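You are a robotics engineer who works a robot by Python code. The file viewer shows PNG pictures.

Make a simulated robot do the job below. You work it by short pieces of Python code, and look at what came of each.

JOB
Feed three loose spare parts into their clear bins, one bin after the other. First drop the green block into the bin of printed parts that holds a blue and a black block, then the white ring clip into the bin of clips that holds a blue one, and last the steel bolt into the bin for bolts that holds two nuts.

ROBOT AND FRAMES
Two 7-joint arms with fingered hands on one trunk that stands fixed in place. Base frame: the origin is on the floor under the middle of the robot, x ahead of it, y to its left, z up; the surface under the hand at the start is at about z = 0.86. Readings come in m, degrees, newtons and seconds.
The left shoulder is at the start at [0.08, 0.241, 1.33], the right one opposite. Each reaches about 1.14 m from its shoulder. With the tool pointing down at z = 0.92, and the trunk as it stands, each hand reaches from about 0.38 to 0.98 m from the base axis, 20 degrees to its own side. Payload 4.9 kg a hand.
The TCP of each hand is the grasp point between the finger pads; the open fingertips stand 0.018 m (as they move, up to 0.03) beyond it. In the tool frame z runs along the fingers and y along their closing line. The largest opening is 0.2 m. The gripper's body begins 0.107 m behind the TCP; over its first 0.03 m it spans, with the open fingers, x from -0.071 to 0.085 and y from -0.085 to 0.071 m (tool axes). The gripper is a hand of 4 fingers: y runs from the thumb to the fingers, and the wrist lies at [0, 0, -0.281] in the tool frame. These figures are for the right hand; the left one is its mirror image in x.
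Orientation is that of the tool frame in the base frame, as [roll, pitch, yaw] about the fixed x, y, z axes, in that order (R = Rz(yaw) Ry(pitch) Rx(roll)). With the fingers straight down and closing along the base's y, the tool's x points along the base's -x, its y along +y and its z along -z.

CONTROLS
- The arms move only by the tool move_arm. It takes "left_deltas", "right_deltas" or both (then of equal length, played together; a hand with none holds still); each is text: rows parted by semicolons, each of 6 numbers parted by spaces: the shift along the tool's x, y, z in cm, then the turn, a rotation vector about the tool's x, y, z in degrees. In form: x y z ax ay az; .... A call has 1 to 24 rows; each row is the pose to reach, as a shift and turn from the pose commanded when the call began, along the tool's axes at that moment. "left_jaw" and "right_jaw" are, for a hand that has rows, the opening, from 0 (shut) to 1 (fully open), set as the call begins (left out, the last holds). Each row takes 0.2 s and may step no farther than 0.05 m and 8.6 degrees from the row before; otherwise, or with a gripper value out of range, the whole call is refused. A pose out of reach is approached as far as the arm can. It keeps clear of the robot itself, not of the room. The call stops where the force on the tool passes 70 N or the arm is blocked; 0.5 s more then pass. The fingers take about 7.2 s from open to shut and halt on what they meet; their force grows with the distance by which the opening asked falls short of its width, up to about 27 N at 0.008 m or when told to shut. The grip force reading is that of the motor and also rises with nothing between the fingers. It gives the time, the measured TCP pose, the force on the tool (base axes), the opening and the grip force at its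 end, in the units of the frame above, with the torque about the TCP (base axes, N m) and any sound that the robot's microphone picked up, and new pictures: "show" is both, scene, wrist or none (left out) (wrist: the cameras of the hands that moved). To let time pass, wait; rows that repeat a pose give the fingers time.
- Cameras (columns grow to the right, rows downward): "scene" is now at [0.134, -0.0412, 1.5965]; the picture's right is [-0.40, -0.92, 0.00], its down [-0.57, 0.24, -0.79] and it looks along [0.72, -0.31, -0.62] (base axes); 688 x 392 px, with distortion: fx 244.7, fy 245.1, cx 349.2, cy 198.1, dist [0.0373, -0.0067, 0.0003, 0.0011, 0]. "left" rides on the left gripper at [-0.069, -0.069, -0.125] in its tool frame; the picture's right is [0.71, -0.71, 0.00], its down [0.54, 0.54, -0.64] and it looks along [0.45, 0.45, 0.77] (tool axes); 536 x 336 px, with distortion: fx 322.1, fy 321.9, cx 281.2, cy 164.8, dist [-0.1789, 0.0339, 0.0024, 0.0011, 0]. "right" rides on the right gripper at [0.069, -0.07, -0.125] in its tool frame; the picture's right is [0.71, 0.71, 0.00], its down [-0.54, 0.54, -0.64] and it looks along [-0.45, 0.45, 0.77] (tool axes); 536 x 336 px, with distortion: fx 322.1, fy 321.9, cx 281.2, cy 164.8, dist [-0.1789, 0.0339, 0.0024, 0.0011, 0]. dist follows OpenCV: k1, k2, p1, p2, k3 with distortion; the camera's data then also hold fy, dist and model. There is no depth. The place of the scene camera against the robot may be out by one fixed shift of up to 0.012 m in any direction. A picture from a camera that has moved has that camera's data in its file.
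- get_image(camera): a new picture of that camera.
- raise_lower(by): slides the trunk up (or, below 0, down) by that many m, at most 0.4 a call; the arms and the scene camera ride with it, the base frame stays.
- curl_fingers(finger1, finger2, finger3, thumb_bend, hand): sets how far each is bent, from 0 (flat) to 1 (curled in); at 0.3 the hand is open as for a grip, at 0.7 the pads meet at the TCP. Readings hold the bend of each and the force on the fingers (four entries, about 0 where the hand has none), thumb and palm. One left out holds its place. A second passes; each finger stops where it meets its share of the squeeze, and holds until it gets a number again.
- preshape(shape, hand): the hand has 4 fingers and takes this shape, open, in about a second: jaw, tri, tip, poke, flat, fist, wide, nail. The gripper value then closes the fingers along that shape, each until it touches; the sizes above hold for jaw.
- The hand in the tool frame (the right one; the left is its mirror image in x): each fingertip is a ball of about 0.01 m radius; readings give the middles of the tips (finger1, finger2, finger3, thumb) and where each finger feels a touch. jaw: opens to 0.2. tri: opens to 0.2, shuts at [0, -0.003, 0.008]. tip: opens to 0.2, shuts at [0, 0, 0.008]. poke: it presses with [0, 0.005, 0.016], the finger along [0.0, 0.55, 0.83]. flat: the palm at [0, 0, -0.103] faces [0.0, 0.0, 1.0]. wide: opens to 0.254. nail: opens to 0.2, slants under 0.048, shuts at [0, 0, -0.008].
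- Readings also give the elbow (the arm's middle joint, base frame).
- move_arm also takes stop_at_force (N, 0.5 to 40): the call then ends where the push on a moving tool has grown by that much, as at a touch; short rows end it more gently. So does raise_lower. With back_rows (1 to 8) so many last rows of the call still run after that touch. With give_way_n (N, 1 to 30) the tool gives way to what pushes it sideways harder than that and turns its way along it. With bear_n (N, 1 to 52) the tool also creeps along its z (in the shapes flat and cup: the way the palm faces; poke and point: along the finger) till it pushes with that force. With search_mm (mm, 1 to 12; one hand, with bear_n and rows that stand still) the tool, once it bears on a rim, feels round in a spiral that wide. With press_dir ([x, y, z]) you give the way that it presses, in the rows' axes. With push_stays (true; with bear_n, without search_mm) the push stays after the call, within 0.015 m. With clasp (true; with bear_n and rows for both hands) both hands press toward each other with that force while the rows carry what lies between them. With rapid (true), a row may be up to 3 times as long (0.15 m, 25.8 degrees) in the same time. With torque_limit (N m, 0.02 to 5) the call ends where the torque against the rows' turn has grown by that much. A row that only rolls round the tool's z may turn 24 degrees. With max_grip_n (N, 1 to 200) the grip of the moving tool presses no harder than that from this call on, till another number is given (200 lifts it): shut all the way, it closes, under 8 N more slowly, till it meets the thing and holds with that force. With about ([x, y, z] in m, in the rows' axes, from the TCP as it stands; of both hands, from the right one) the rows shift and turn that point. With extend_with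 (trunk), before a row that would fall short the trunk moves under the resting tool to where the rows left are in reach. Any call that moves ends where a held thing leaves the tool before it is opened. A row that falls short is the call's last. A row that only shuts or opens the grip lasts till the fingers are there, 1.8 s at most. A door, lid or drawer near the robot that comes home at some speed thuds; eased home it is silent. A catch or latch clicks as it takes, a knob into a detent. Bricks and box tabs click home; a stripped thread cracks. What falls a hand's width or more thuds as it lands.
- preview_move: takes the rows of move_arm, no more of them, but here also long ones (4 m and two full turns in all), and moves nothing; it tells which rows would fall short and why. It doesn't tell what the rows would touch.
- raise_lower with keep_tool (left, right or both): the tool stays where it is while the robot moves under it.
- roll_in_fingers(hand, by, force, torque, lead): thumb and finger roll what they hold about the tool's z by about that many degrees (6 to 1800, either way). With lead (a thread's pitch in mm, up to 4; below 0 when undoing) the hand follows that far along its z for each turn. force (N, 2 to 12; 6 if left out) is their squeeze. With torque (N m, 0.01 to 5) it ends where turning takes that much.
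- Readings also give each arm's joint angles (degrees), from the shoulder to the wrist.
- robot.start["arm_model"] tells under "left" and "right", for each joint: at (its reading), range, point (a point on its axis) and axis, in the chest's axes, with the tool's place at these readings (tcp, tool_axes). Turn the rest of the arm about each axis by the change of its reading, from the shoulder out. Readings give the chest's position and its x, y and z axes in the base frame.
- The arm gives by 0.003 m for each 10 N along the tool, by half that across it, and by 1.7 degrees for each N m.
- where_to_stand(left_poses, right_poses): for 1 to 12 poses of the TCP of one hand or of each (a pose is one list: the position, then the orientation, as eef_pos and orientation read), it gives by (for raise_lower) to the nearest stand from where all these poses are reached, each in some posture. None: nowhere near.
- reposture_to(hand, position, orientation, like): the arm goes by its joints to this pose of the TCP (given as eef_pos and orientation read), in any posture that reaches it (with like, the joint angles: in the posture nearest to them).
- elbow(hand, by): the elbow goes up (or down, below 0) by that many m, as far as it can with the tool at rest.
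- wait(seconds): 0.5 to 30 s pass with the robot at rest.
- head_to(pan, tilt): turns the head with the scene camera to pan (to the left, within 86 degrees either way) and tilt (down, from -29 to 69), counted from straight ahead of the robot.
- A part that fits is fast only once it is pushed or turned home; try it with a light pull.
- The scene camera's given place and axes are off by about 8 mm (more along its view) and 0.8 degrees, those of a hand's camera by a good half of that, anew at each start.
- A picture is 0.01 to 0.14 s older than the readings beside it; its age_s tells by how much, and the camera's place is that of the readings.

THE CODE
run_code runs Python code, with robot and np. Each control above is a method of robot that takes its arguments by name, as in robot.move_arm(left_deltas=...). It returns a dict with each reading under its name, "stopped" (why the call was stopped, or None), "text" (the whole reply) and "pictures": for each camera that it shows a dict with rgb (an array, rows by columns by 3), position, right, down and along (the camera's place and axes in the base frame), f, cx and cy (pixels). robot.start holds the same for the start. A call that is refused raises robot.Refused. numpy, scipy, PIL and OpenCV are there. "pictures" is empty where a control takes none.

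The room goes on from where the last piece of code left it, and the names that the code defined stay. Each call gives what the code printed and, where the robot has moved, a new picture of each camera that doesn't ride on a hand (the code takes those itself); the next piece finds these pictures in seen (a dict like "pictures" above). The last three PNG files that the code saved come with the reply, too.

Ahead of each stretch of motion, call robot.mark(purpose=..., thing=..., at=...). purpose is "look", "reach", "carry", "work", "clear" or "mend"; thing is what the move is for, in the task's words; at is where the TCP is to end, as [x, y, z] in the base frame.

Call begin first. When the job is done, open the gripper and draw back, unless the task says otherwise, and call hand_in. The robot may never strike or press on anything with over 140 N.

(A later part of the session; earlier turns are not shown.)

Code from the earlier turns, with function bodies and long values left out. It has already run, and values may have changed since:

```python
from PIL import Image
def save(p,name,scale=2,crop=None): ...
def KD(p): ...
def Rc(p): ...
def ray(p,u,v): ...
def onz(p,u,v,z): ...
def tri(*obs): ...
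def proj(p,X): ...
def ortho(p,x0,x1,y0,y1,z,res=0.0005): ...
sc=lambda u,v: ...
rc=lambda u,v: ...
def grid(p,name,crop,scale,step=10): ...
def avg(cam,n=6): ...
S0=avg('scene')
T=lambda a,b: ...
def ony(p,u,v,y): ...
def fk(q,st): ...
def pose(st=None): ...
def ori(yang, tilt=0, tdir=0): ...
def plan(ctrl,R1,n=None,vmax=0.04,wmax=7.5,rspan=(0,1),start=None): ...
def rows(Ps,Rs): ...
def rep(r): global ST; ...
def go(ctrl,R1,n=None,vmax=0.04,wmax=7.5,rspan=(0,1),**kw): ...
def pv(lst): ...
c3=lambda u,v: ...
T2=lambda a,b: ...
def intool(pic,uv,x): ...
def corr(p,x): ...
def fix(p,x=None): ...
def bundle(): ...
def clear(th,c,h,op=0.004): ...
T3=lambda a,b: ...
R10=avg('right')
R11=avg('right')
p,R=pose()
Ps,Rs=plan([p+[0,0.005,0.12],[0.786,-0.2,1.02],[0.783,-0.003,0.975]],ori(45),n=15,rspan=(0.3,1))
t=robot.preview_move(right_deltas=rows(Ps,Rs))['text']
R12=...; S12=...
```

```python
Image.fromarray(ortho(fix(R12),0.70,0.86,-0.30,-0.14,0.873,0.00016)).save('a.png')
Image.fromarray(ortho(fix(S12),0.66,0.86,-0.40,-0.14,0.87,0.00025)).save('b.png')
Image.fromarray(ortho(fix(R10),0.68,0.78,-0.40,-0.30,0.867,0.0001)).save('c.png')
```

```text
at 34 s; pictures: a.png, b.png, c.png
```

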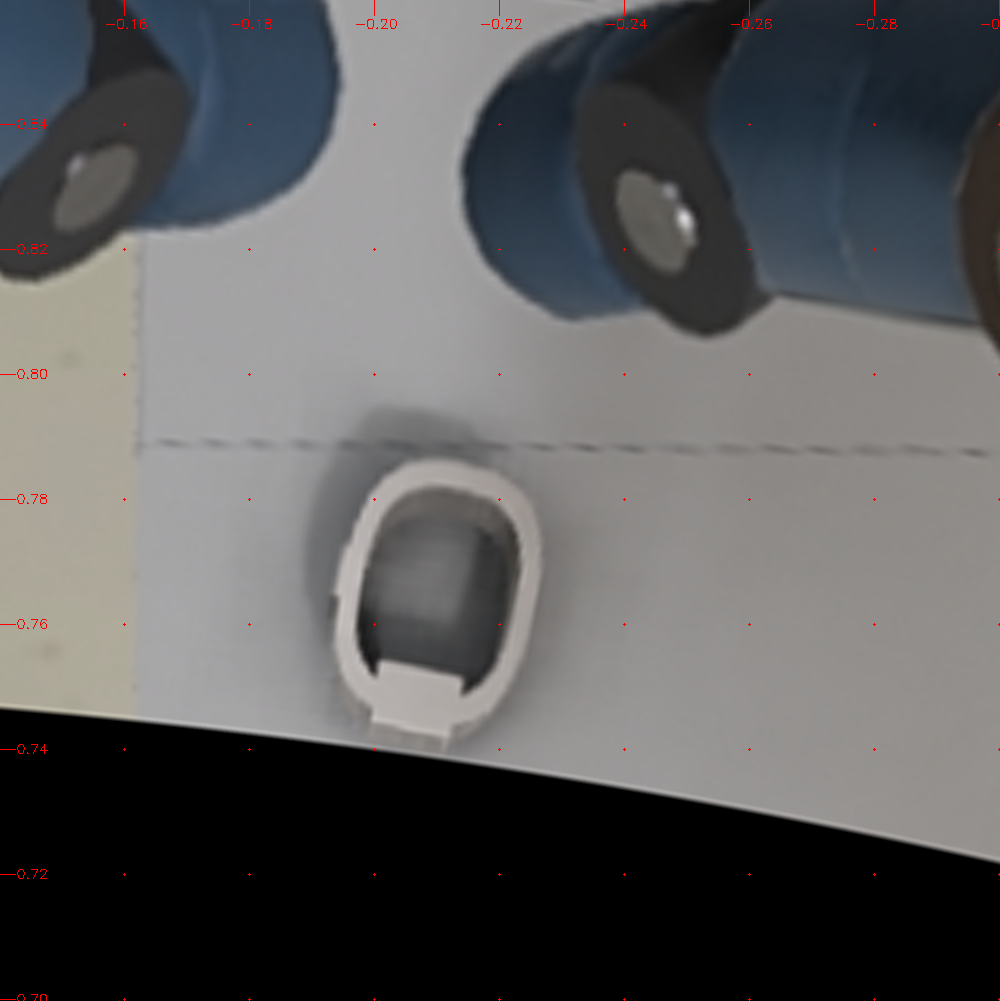

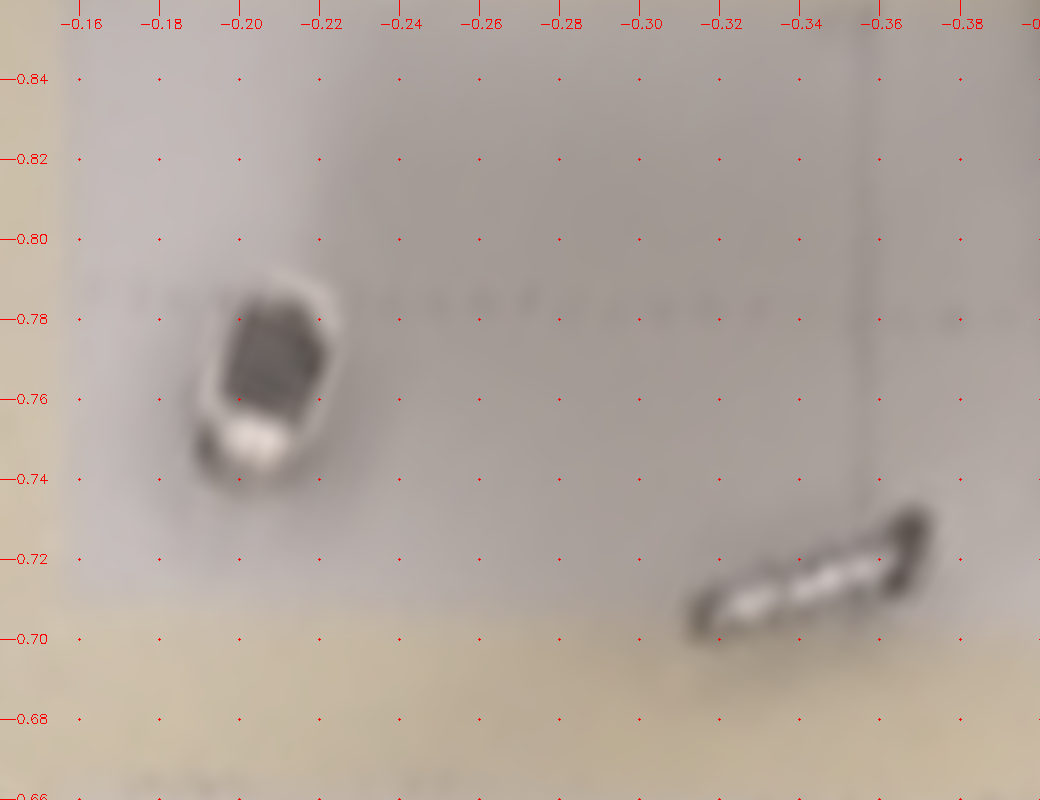

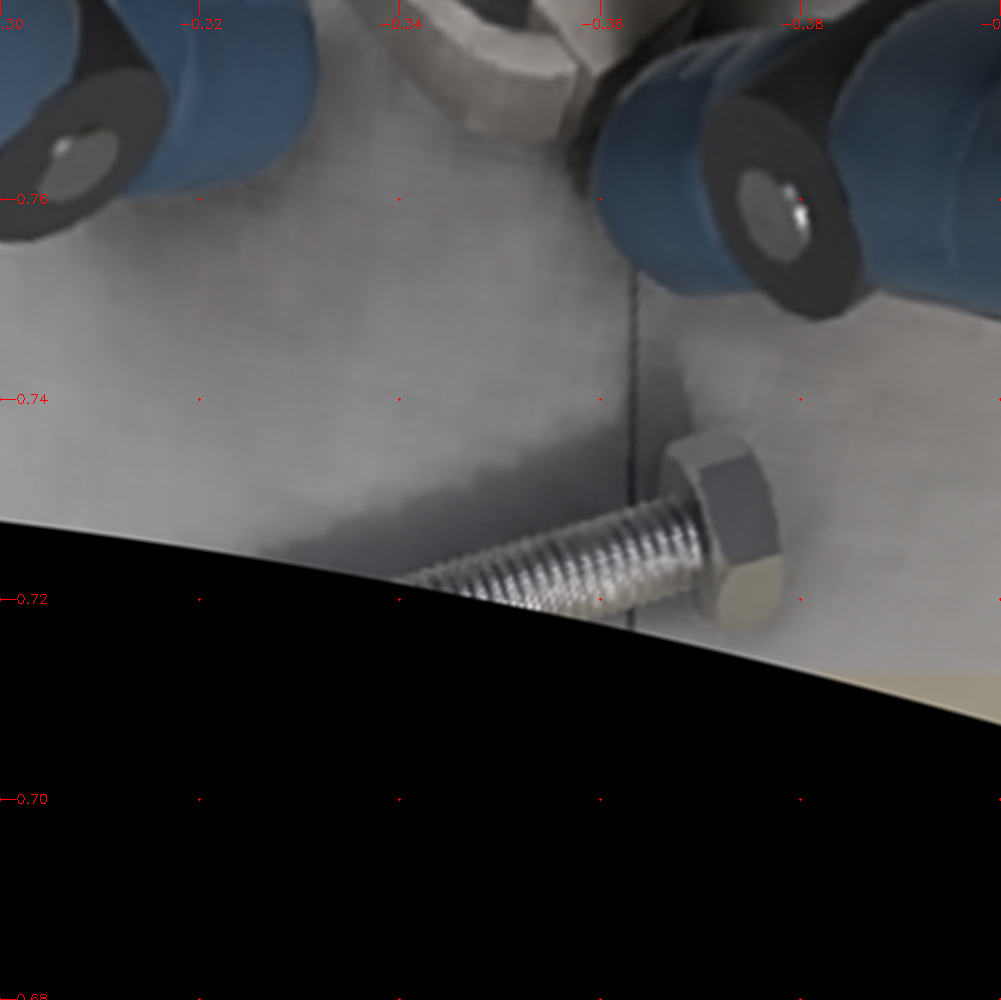

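```python
Ps,Rs=plan([[0.766,-0.209,0.96],[0.764,-0.2102,0.90]],ori(80),n=24)
t=robot.preview_move(right_deltas=rows(Ps,Rs))['text'];print(t)
if t.startswith('every row'):
    robot.mark(purpose='mend',thing='white ring clip',at=[0.764,-0.210,0.866])
    r=rep(robot.preshape(shape='nail',hand='right'))
    r=go([[0.766,-0.209,0.96],[0.764,-0.2102,0.90]],ori(80),n=24,right_jaw=0.215)
    R13=avg('right');S13=avg('scene')
    grid(R13,'a.png',(0,0,536,336),3,20)
```

```text
every row is in reach
right fingertips at the last pose, as now bent (base frame): [[0.744, -0.206, 0.892], [0.767, -0.193, 0.894], [0.777, -0.215, 0.893], [0.759, -0.234, 0.891]]
time: 35.3
right_eef_pos: [0.7859, -0.1954, 0.9955]
right_orientation: [179.7, 0.0, 128.0]
right_contact_force: [0.8, 0.2, 1.3]
right_moment: [-0.03, 0.0, -0.01]
right_width: 0.1888
right_grip_force: 0.1
right_shape: nail
right_bend: [0.11, 0.31, 0.0, 0.32]
right_finger forces: [0.1, 0.1, 0.1, 0.0, 0.0, 0.0]
right_fingertips: [[0.1371, 0.0003, -0.006], [0.0001, 0.1068, 0.0089], [-0.1408, 0.0002, -0.0102], [0.0005, -0.1079, 0.009]]
right_joint angles: [-42.8, 80.2, 84.5, 82.5, 101.1, 94.0, 103.1]
right_elbow: [0.4319, 0.0272, 1.2575]
trunk travel left (down, up): [-0.348, 0.492]
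chest position: [0.0067, 0.0012, 1.3299]
chest axes: [[1.0, 0.0, -0.0053], [0.0, 1.0, -0.0011], [0.0053, 0.0011, 1.0]]
head pan, tilt: [-23.3, 37.7]
time: 40.7
right_eef_pos: [0.7645, -0.2093, 0.8986]
right_orientation: [179.7, 0.0, 170.0]
right_contact_force: [-0.2, -0.5, -0.7]
right_moment: [0.01, 0.02, 0.02]
right_width: 0.0418
right_grip_force: 0.1
right_shape: nail
right_bend: [0.0, 0.67, 0.0, 0.56]
right_finger forces: [0.0, 0.1, 0.1, 0.0, 0.0, 0.1]
right_fingertips: [[0.1434, 0.0004, -0.0115], [-0.0004, 0.0315, -0.0074], [-0.145, 0.0006, -0.0123], [-0.0009, -0.0303, -0.0079]]
right_joint angles: [-43.7, 71.4, 87.0, 84.2, 109.3, 91.0, 60.1]
right_elbow: [0.4174, 0.0234, 1.1915]
right joints allow a turn about the tool's z of: [110.0, -250.0]
trunk travel left (down, up): [-0.348, 0.492]
chest position: [0.0064, 0.0013, 1.3302]
chest axes: [[1.0, 0.0, -0.0053], [0.0, 1.0, -0.001], [0.0053, 0.001, 1.0]]
head pan, tilt: [-23.3, 37.7]
at 41 s; pictures: scene, a.png
```

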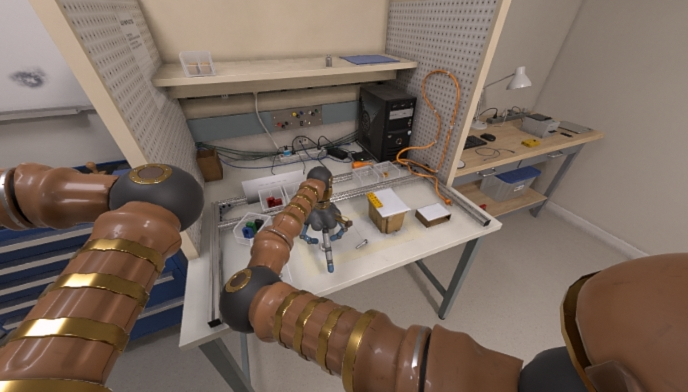

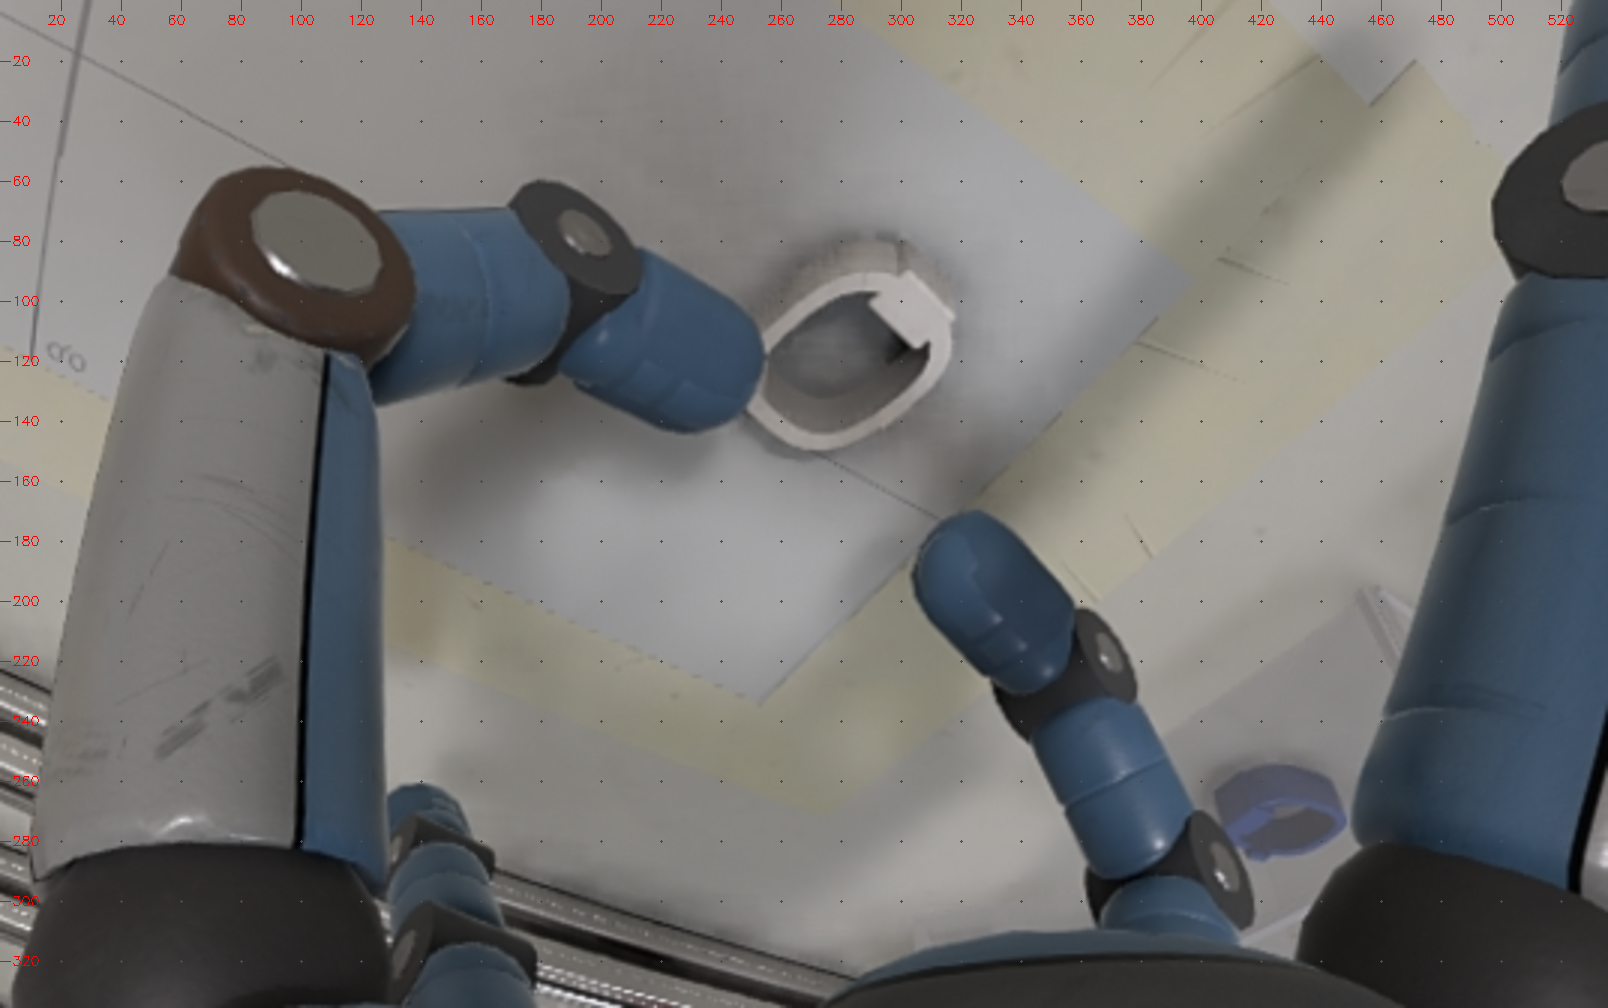

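```python
print(tri((fix(R12),*c3(753,54)),(fix(R13),*c3(869,306))))
print(tri((fix(R12),*c3(808,57)),(fix(R13),*c3(917,350))))
Image.fromarray(ortho(fix(R13),0.715,0.815,-0.26,-0.16,0.8735,0.0001)).save('a.png')
```

```text
(array([ 0.7514, -0.2137,  0.8755]), [0.0001, 0.0001])
(array([ 0.7546, -0.2004,  0.8738]), [0.0002, 0.0002])
at 41 s; pictures: a.png
```

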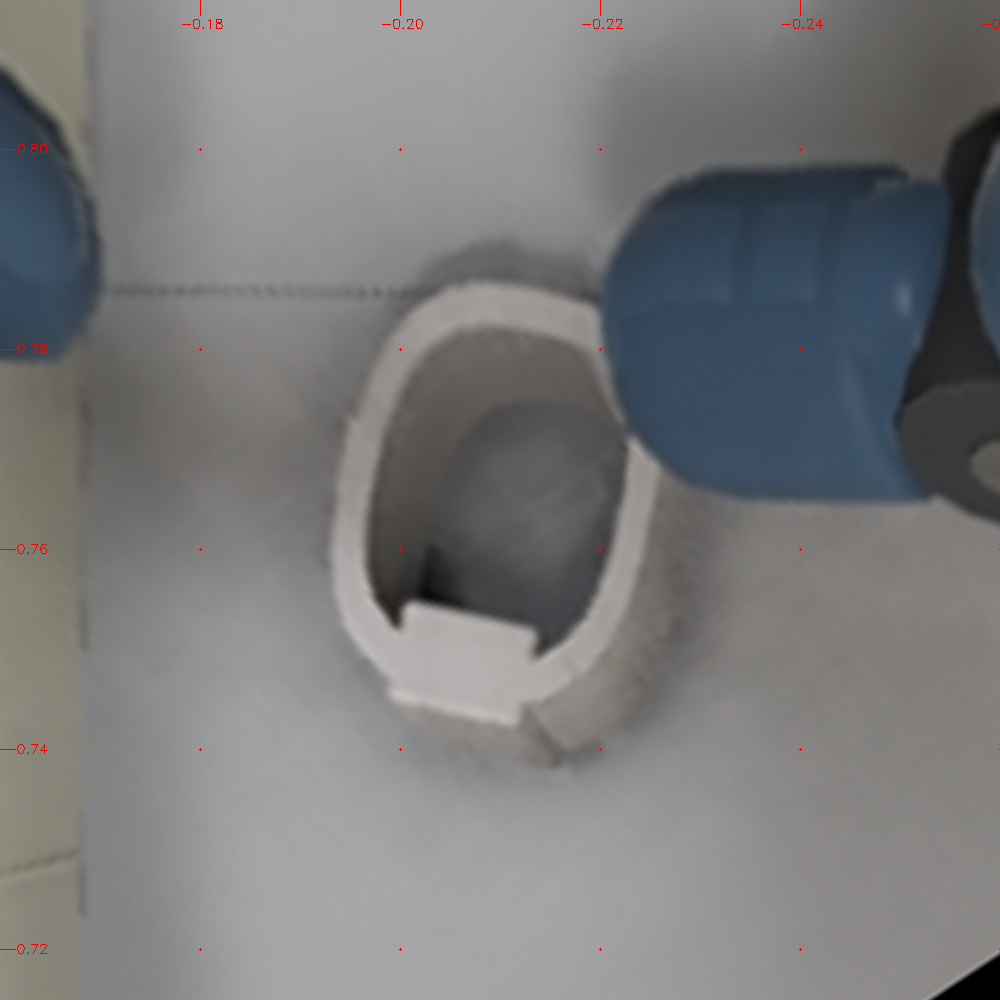

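```python
r=go([[0.7642,-0.2098,0.859]],ori(79),n=7,stop_at_force=3)
R14=avg('right')
grid(R14,'a.png',(0,0,536,336),3,20)
```

```text
time: 43.3
right_eef_pos: [0.7641, -0.2089, 0.8612]
right_orientation: [-179.6, -0.4, 169.1]
right_contact_force: [-0.6, -0.1, 0.5]
right_moment: [0.01, 0.0, -0.03]
right_width: 0.0428
right_grip_force: 0.0
right_shape: nail
right_bend: [0.0, 0.67, 0.0, 0.56]
right_finger forces: [0.0, 0.0, 0.0, 0.0, 0.0, 0.0]
right_fingertips: [[0.1434, 0.0004, -0.0115], [-0.0004, 0.0315, -0.0074], [-0.145, 0.0006, -0.0123], [-0.0009, -0.0303, -0.0079]]
right_joint angles: [-43.4, 69.5, 88.9, 81.7, 110.2, 88.0, 62.5]
right_elbow: [0.4132, 0.0163, 1.1729]
right joints allow a turn about the tool's z of: [110.0, -260.0]
trunk travel left (down, up): [-0.348, 0.492]
chest position: [0.0063, 0.0013, 1.3302]
chest axes: [[1.0, 0.0, -0.0052], [0.0, 1.0, -0.001], [0.0052, 0.001, 1.0]]
head pan, tilt: [-23.3, 37.7]
stopped in row 7 (right hand): the force on the tool changed by as much as was asked; the commanded pose now lies on the row's line, as far along as the tool got
at 43 s; pictures: scene, a.png
```

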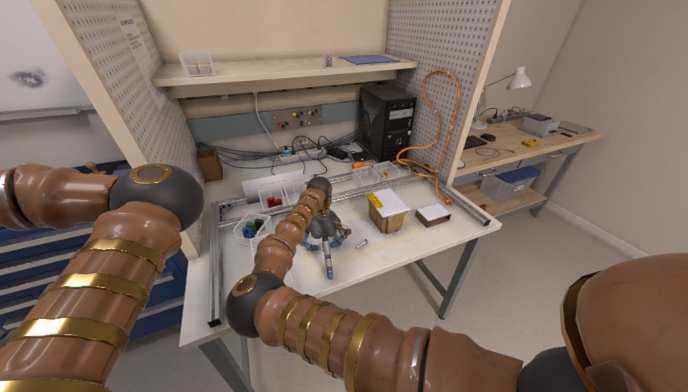

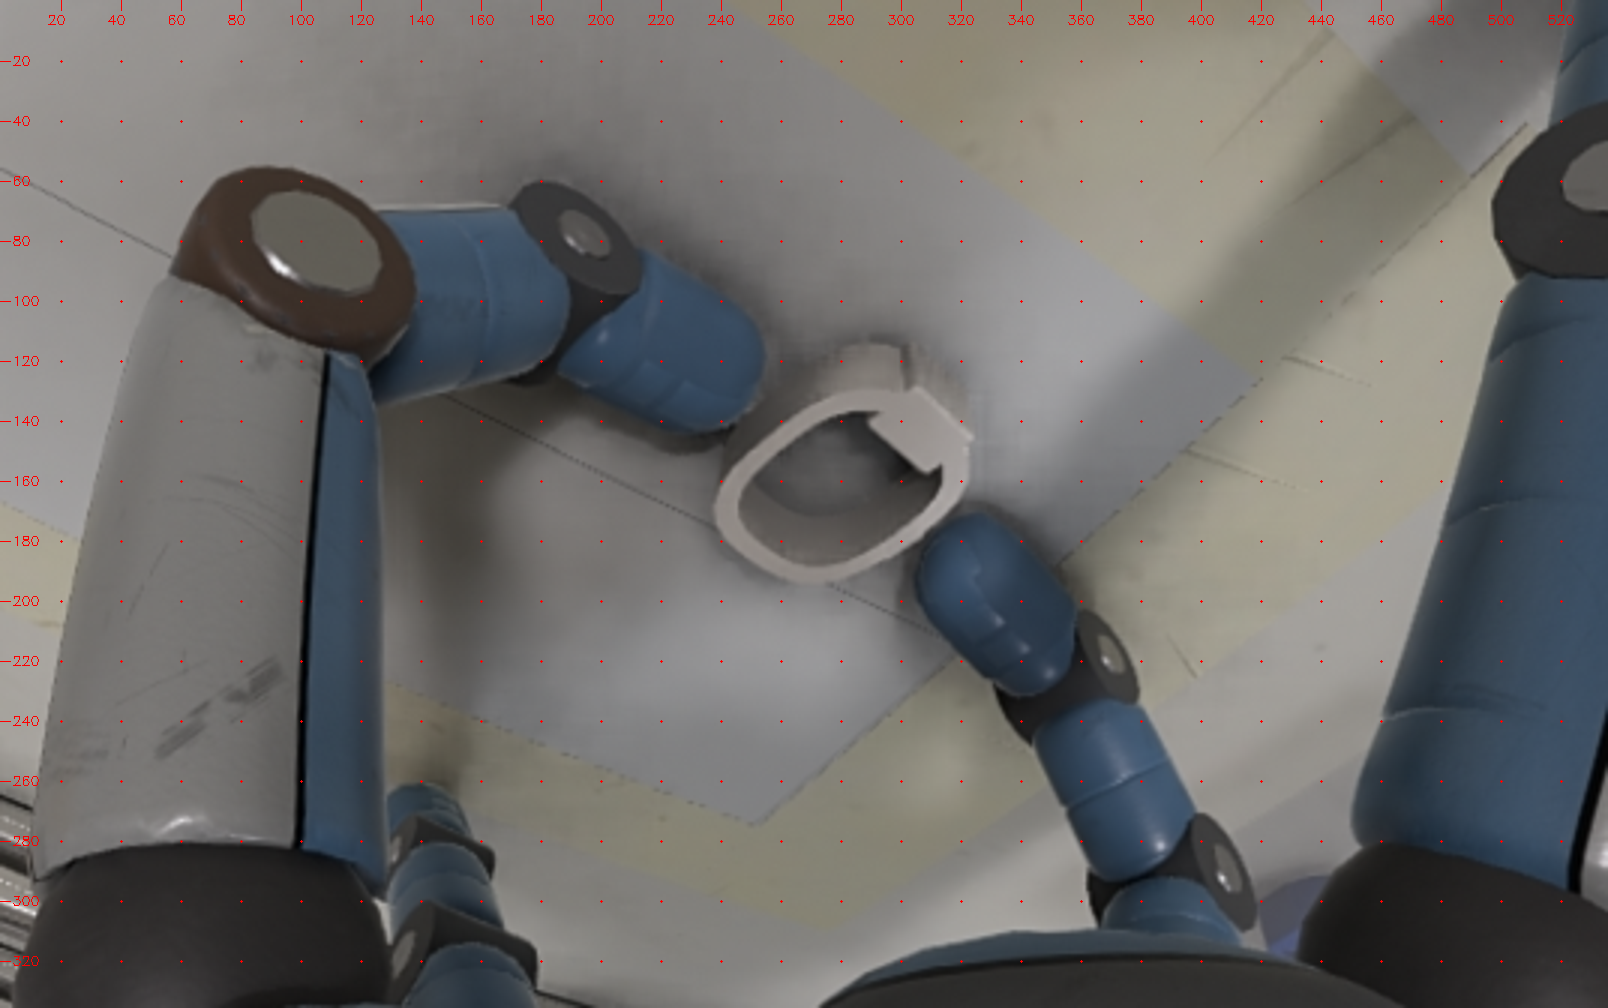

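```python
r=rep(robot.move_arm(right_deltas='0 0 0 0 0 0; 0 0 0 0 0 0',right_jaw=0,max_grip_n=5,bear_n=3))
R15=avg('right')
grid(R15,'a.png',(0,0,536,336),3,20)
```

```text
time: 44.8
right_eef_pos: [0.7631, -0.2107, 0.8634]
right_orientation: [-179.6, -0.4, 169.0]
right_contact_force: [-2.0, 0.0, 7.2]
right_mean force: [0.14, 0.14, 3.06]
right_moment: [0.04, 0.16, -0.03]
right_width: 0.0318
right_grip_force: 5.0
right_shape: nail
right_bend: [0.1, 0.7, 0.1, 0.59]
right_finger forces: [4.4, 3.2, 3.0, 0.0, 3.2, 0.0]
right_fingertips: [[0.1359, -0.0004, -0.0053], [-0.0005, 0.0251, -0.009], [-0.1377, -0.0001, -0.0071], [0.0, -0.0241, -0.009]]
right_touch: [[0.1354, 0.0006, 0.0034], [-0.0011, 0.0161, -0.0087], [-0.1382, 0.0, 0.0015], [0.0007, -0.0164, -0.009]]
right_joint angles: [-43.3, 69.4, 88.9, 81.7, 110.2, 88.0, 62.5]
right_elbow: [0.4132, 0.0163, 1.1729]
right joints allow a turn about the tool's z of: [110.0, -260.0]
trunk travel left (down, up): [-0.348, 0.492]
chest position: [0.0063, 0.0019, 1.3295]
chest axes: [[1.0, 0.0, -0.0045], [0.0, 1.0, -0.0012], [0.0045, 0.0012, 1.0]]
head pan, tilt: [-23.3, 37.7]
at 45 s; pictures: scene, a.png
```

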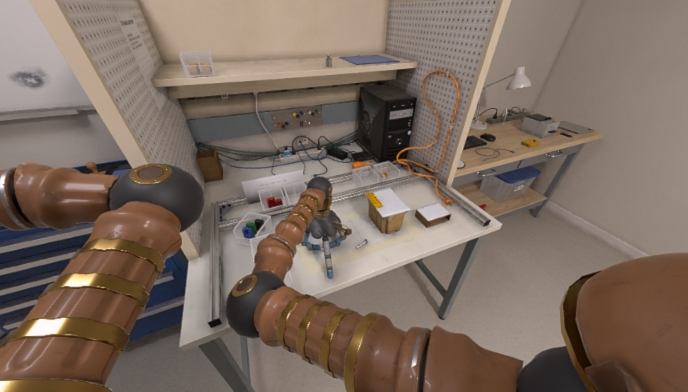

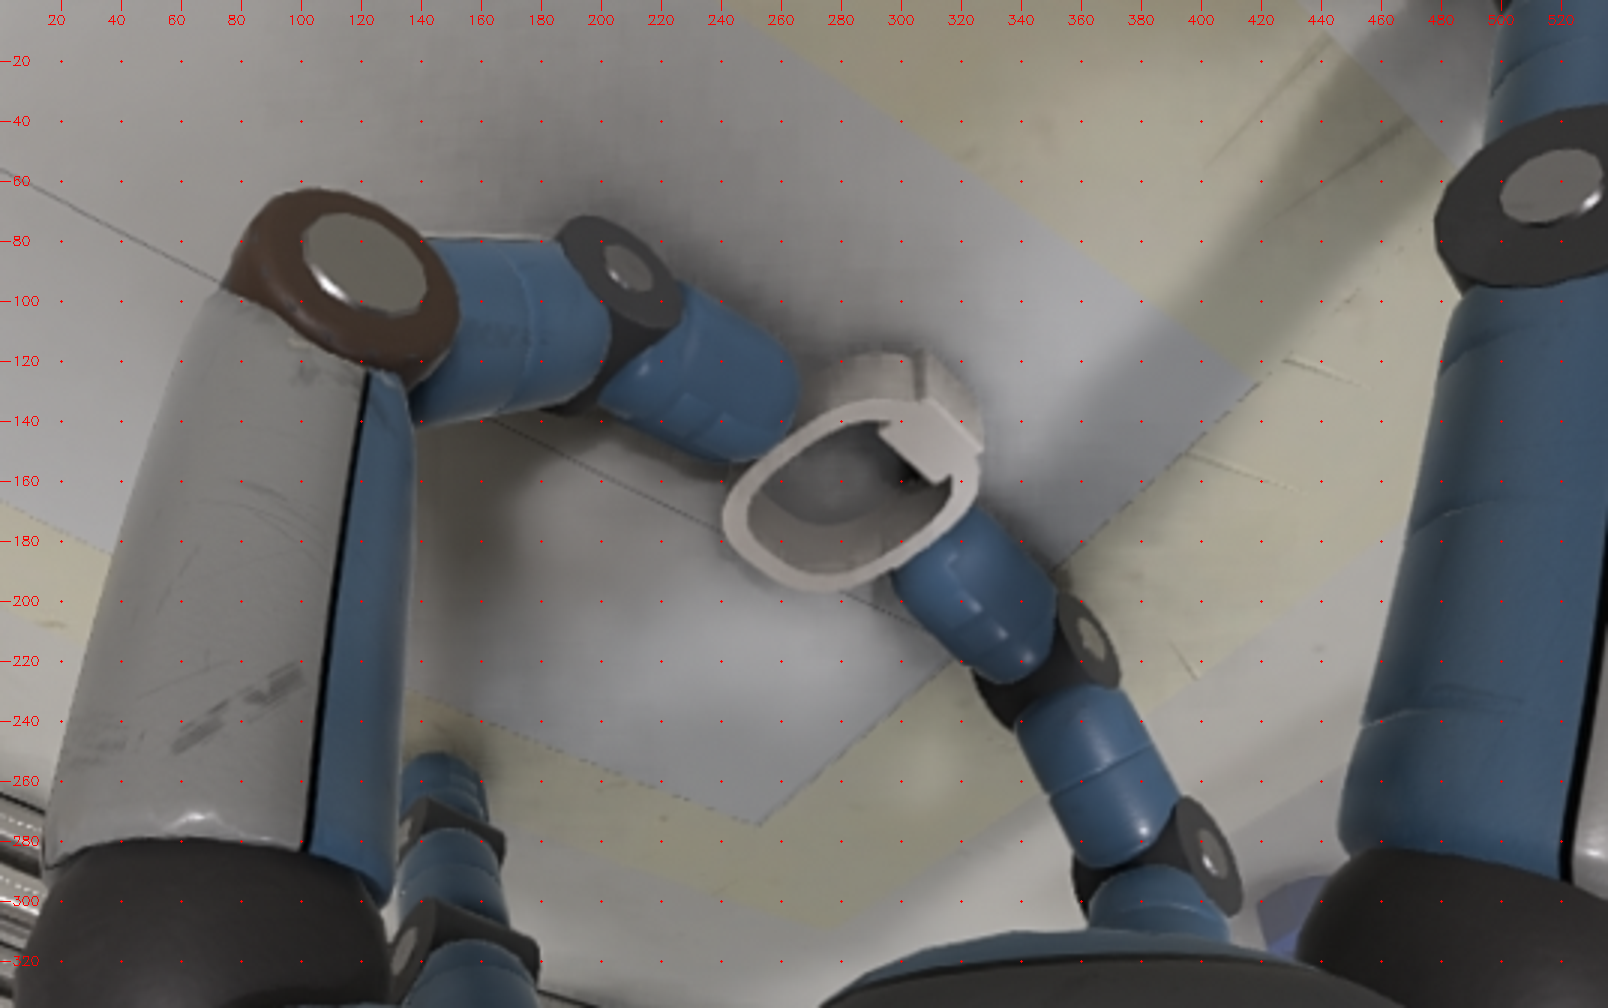

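```python
robot.mark(purpose='carry',thing='white ring clip',at=[0.782,-0.002,0.935])
r=rep(robot.move_arm(right_deltas='0 0 -0.8 0 0 0; 0 0 -1.6 0 0 0; 0 0 -2.4 0 0 0; 0 0 -3.2 0 0 0'))
R16=avg('right')
grid(R16,'a.png',(0,0,536,336),3,20)
p,R=pose()
for psi in (79,50,35):
    Ps,Rs=plan([p+[0,0.0,0.09],[0.776,-0.12,0.99],[0.782,-0.003,0.96]],ori(psi),n=14,rspan=(0.2,1))
    print(robot.preview_move(right_deltas=rows(Ps,Rs))['text'])
Image.fromarray(ortho(fix(S0),0.58,0.98,-0.15,0.15,0.925,0.0004)).save('b.png')
Image.fromarray(ortho(fix(R12),0.58,0.98,-0.15,0.15,0.925,0.0004)).save('c.png')
```

```text
time: 46.2
right_eef_pos: [0.7641, -0.2111, 0.8919]
right_orientation: [-179.6, -0.4, 169.1]
right_contact_force: [0.2, -0.6, 0.4]
right_moment: [-0.02, -0.01, 0.02]
right_width: 0.0318
right_grip_force: 5.0
right_shape: nail
right_bend: [0.22, 0.7, 0.17, 0.59]
right_finger forces: [0.1, 3.3, 0.0, 0.0, 3.3, 0.0]
right_fingertips: [[0.1218, -0.0006, 0.0026], [-0.0005, 0.0251, -0.009], [-0.1279, -0.0006, 0.0017], [0.0, -0.0241, -0.009]]
right_touch: [-, [-0.0007, 0.0172, -0.0088], -, [0.0011, -0.0165, -0.0094]]
right_joint angles: [-43.6, 71.4, 87.7, 83.4, 108.4, 89.9, 61.6]
right_elbow: [0.4148, 0.022, 1.1886]
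right joints allow a turn about the tool's z of: [110.0, -250.0]
trunk travel left (down, up): [-0.348, 0.492]
chest position: [0.0067, 0.0005, 1.3302]
chest axes: [[1.0, 0.0, -0.0052], [0.0, 1.0, -0.001], [0.0052, 0.001, 1.0]]
head pan, tilt: [-23.3, 37.7]
every row is in reach
right fingertips at the last pose, as now bent (base frame): [[0.662, 0.021, 0.957], [0.786, 0.022, 0.97], [0.906, -0.026, 0.959], [0.777, -0.026, 0.969]]
every row is in reach
right fingertips at the last pose, as now bent (base frame): [[0.688, 0.076, 0.957], [0.797, 0.017, 0.97], [0.879, -0.084, 0.959], [0.766, -0.02, 0.969]]
every row is in reach
right fingertips at the last pose, as now bent (base frame): [[0.711, 0.098, 0.957], [0.802, 0.012, 0.97], [0.854, -0.106, 0.959], [0.762, -0.016, 0.969]]
at 46 s; pictures: scene, a.png, b.png, c.png
```

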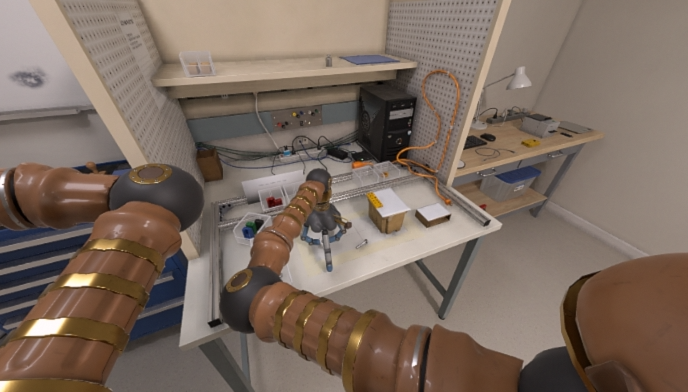

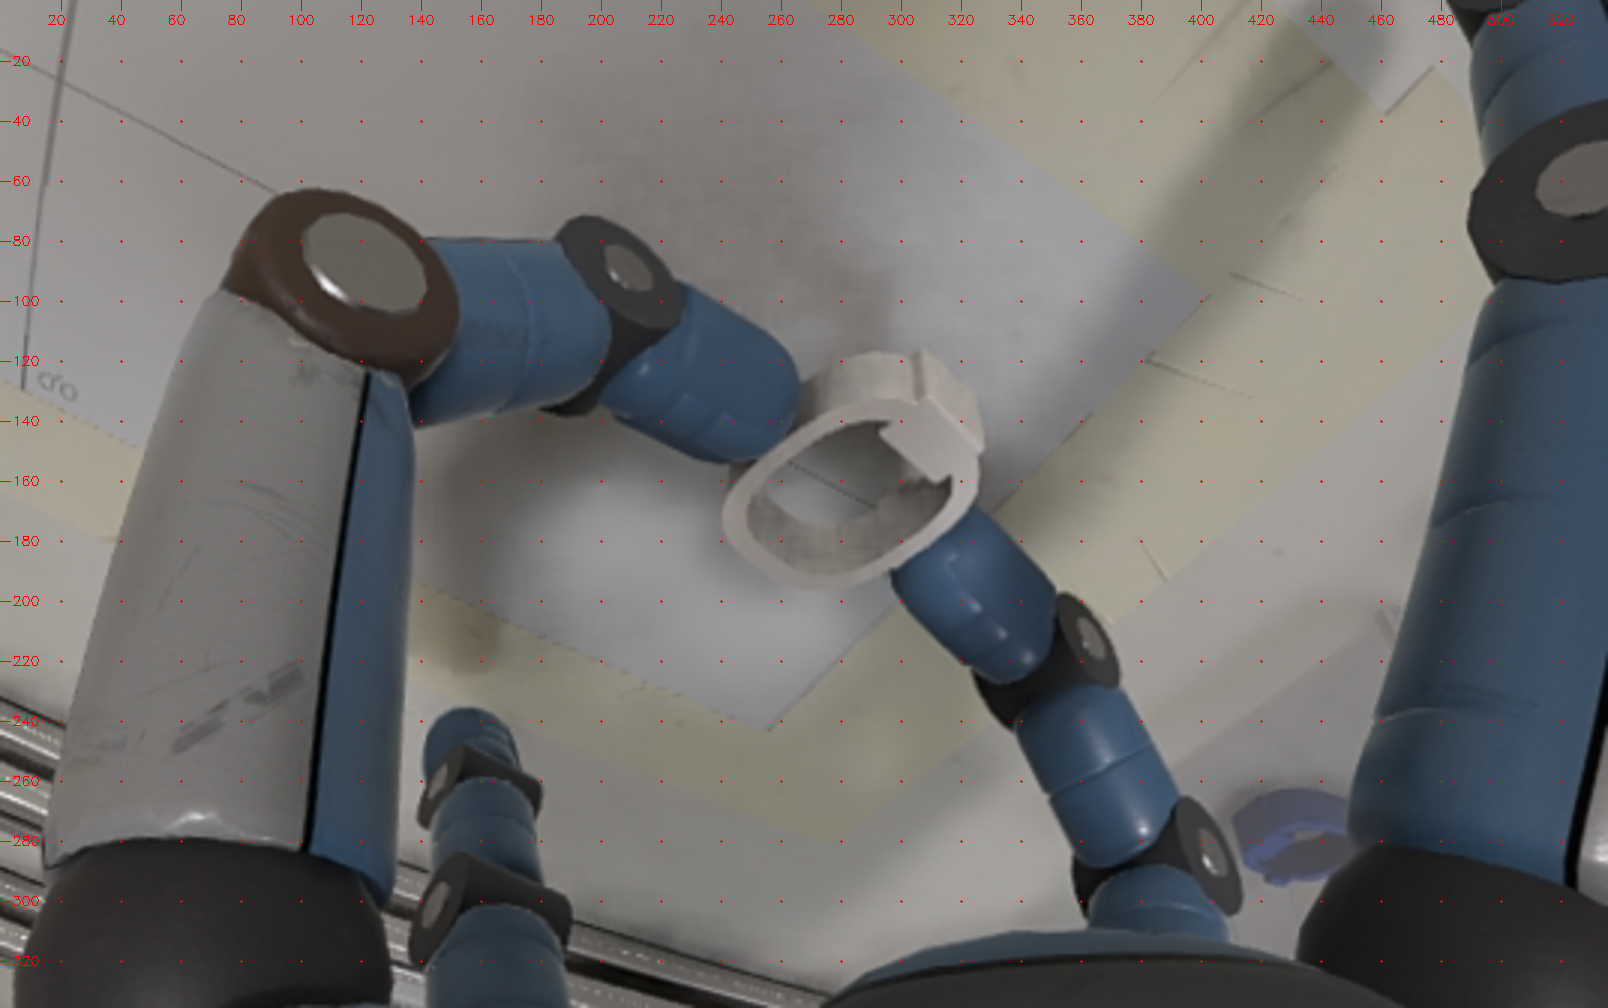

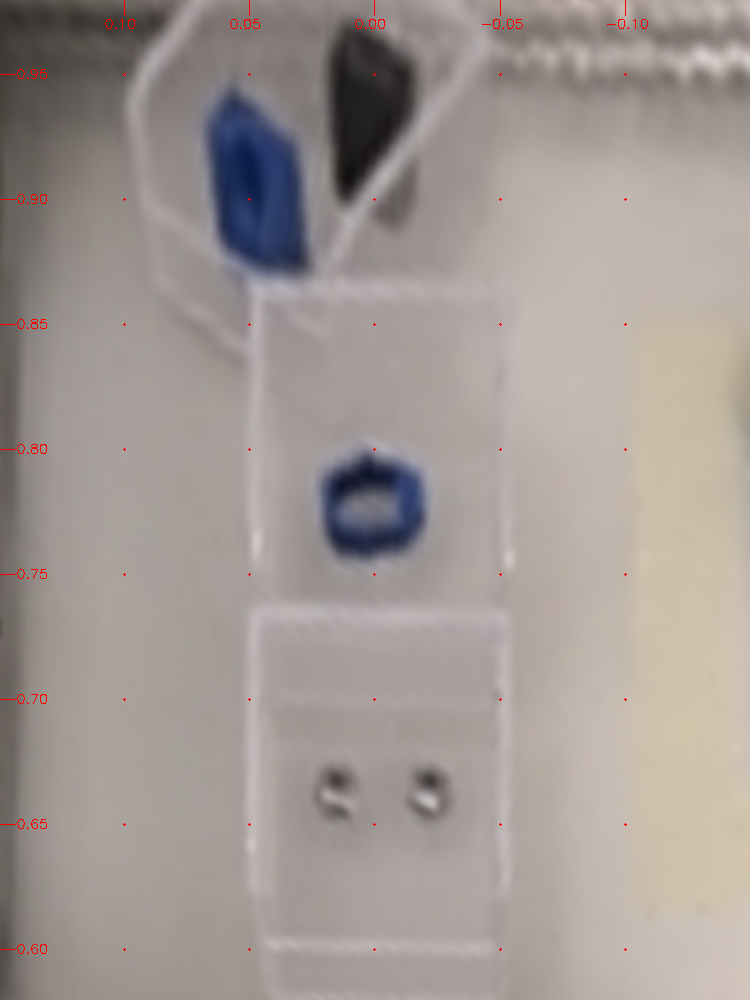

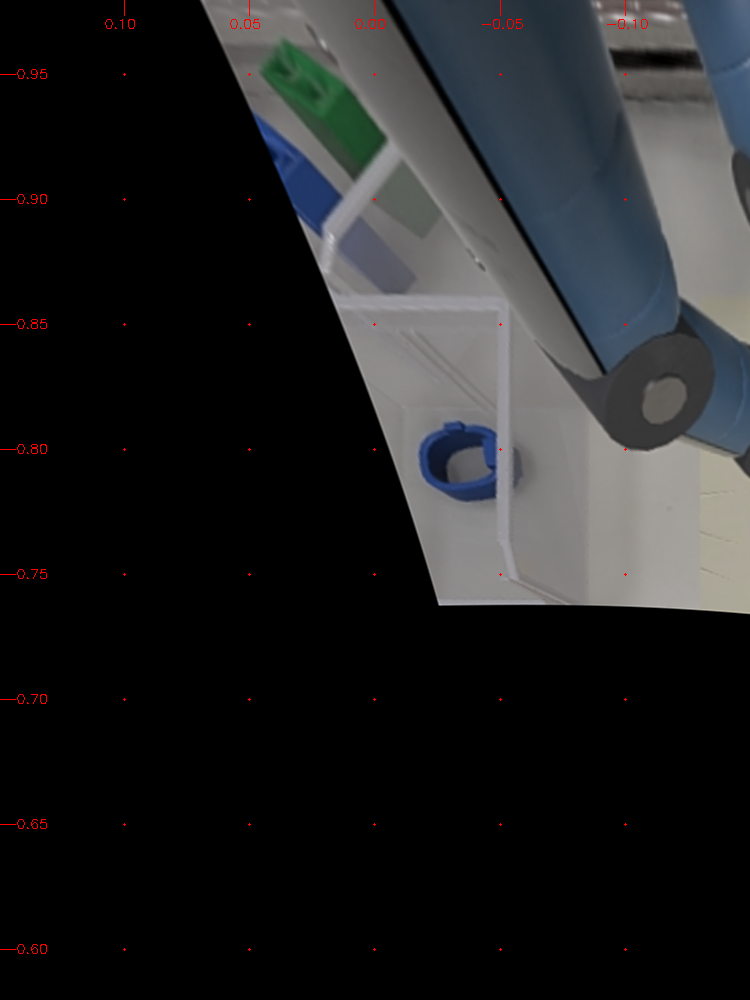

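```python
Ps,Rs=plan([p+[0,0.0,0.09],[0.776,-0.12,0.99],[0.780,-0.003,0.957]],ori(45),n=14,rspan=(0.2,1))
t=robot.preview_move(right_deltas=rows(Ps,Rs))['text'];print(t)
if t.startswith('every row'):
    r=rep(robot.move_arm(right_deltas=rows(Ps,Rs)))
    print(r['left_elbow'],r['left_eef_pos'],r['left_contact_force'])
    R17=avg('right');S17=avg('scene')
    grid(R17,'a.png',(0,0,536,336),3,20)
    Image.fromarray(np.hstack([ortho(fix(R17),0.70,0.90,-0.08,0.08,z,0.00025) for z in (0.925,0.875)])).save('b.png')
```

```text
every row is in reach
right fingertips at the last pose, as now bent (base frame): [[0.693, 0.084, 0.954], [0.797, 0.016, 0.967], [0.869, -0.092, 0.956], [0.762, -0.019, 0.966]]
time: 49.4
right_eef_pos: [0.7788, -0.0013, 0.9573]
right_orientation: [179.6, 0.1, 134.9]
right_contact_force: [0.3, -0.5, -0.4]
right_moment: [0.01, 0.02, 0.02]
right_width: 0.0318
right_grip_force: 5.0
right_shape: nail
right_bend: [0.22, 0.7, 0.17, 0.59]
right_finger forces: [0.0, 3.2, 0.0, 0.0, 3.2, 0.0]
right_fingertips: [[0.1218, -0.0006, 0.0026], [-0.0005, 0.0251, -0.009], [-0.1279, -0.0006, 0.0017], [0.0, -0.0241, -0.009]]
right_touch: [-, [0.0, 0.0174, -0.0084], -, [0.0004, -0.0166, -0.0092]]
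right_joint angles: [-54.5, 78.8, 86.1, 74.2, 102.4, 90.1, 115.8]
right_elbow: [0.3695, 0.0915, 1.2473]
right joints allow a turn about the tool's z of: [20.0, -300.0]
trunk travel left (down, up): [-0.348, 0.492]
chest position: [0.0074, 0.003, 1.3311]
chest axes: [[1.0, 0.0, -0.005], [0.0, 1.0, -0.0017], [0.005, 0.0017, 1.0]]
head pan, tilt: [-23.3, 37.7]
[0.5063, 0.1072, 1.3705] [0.5091, 0.5148, 1.1559] [-0.3, 0.4, -0.8]
at 49 s; pictures: scene, a.png, b.png
```

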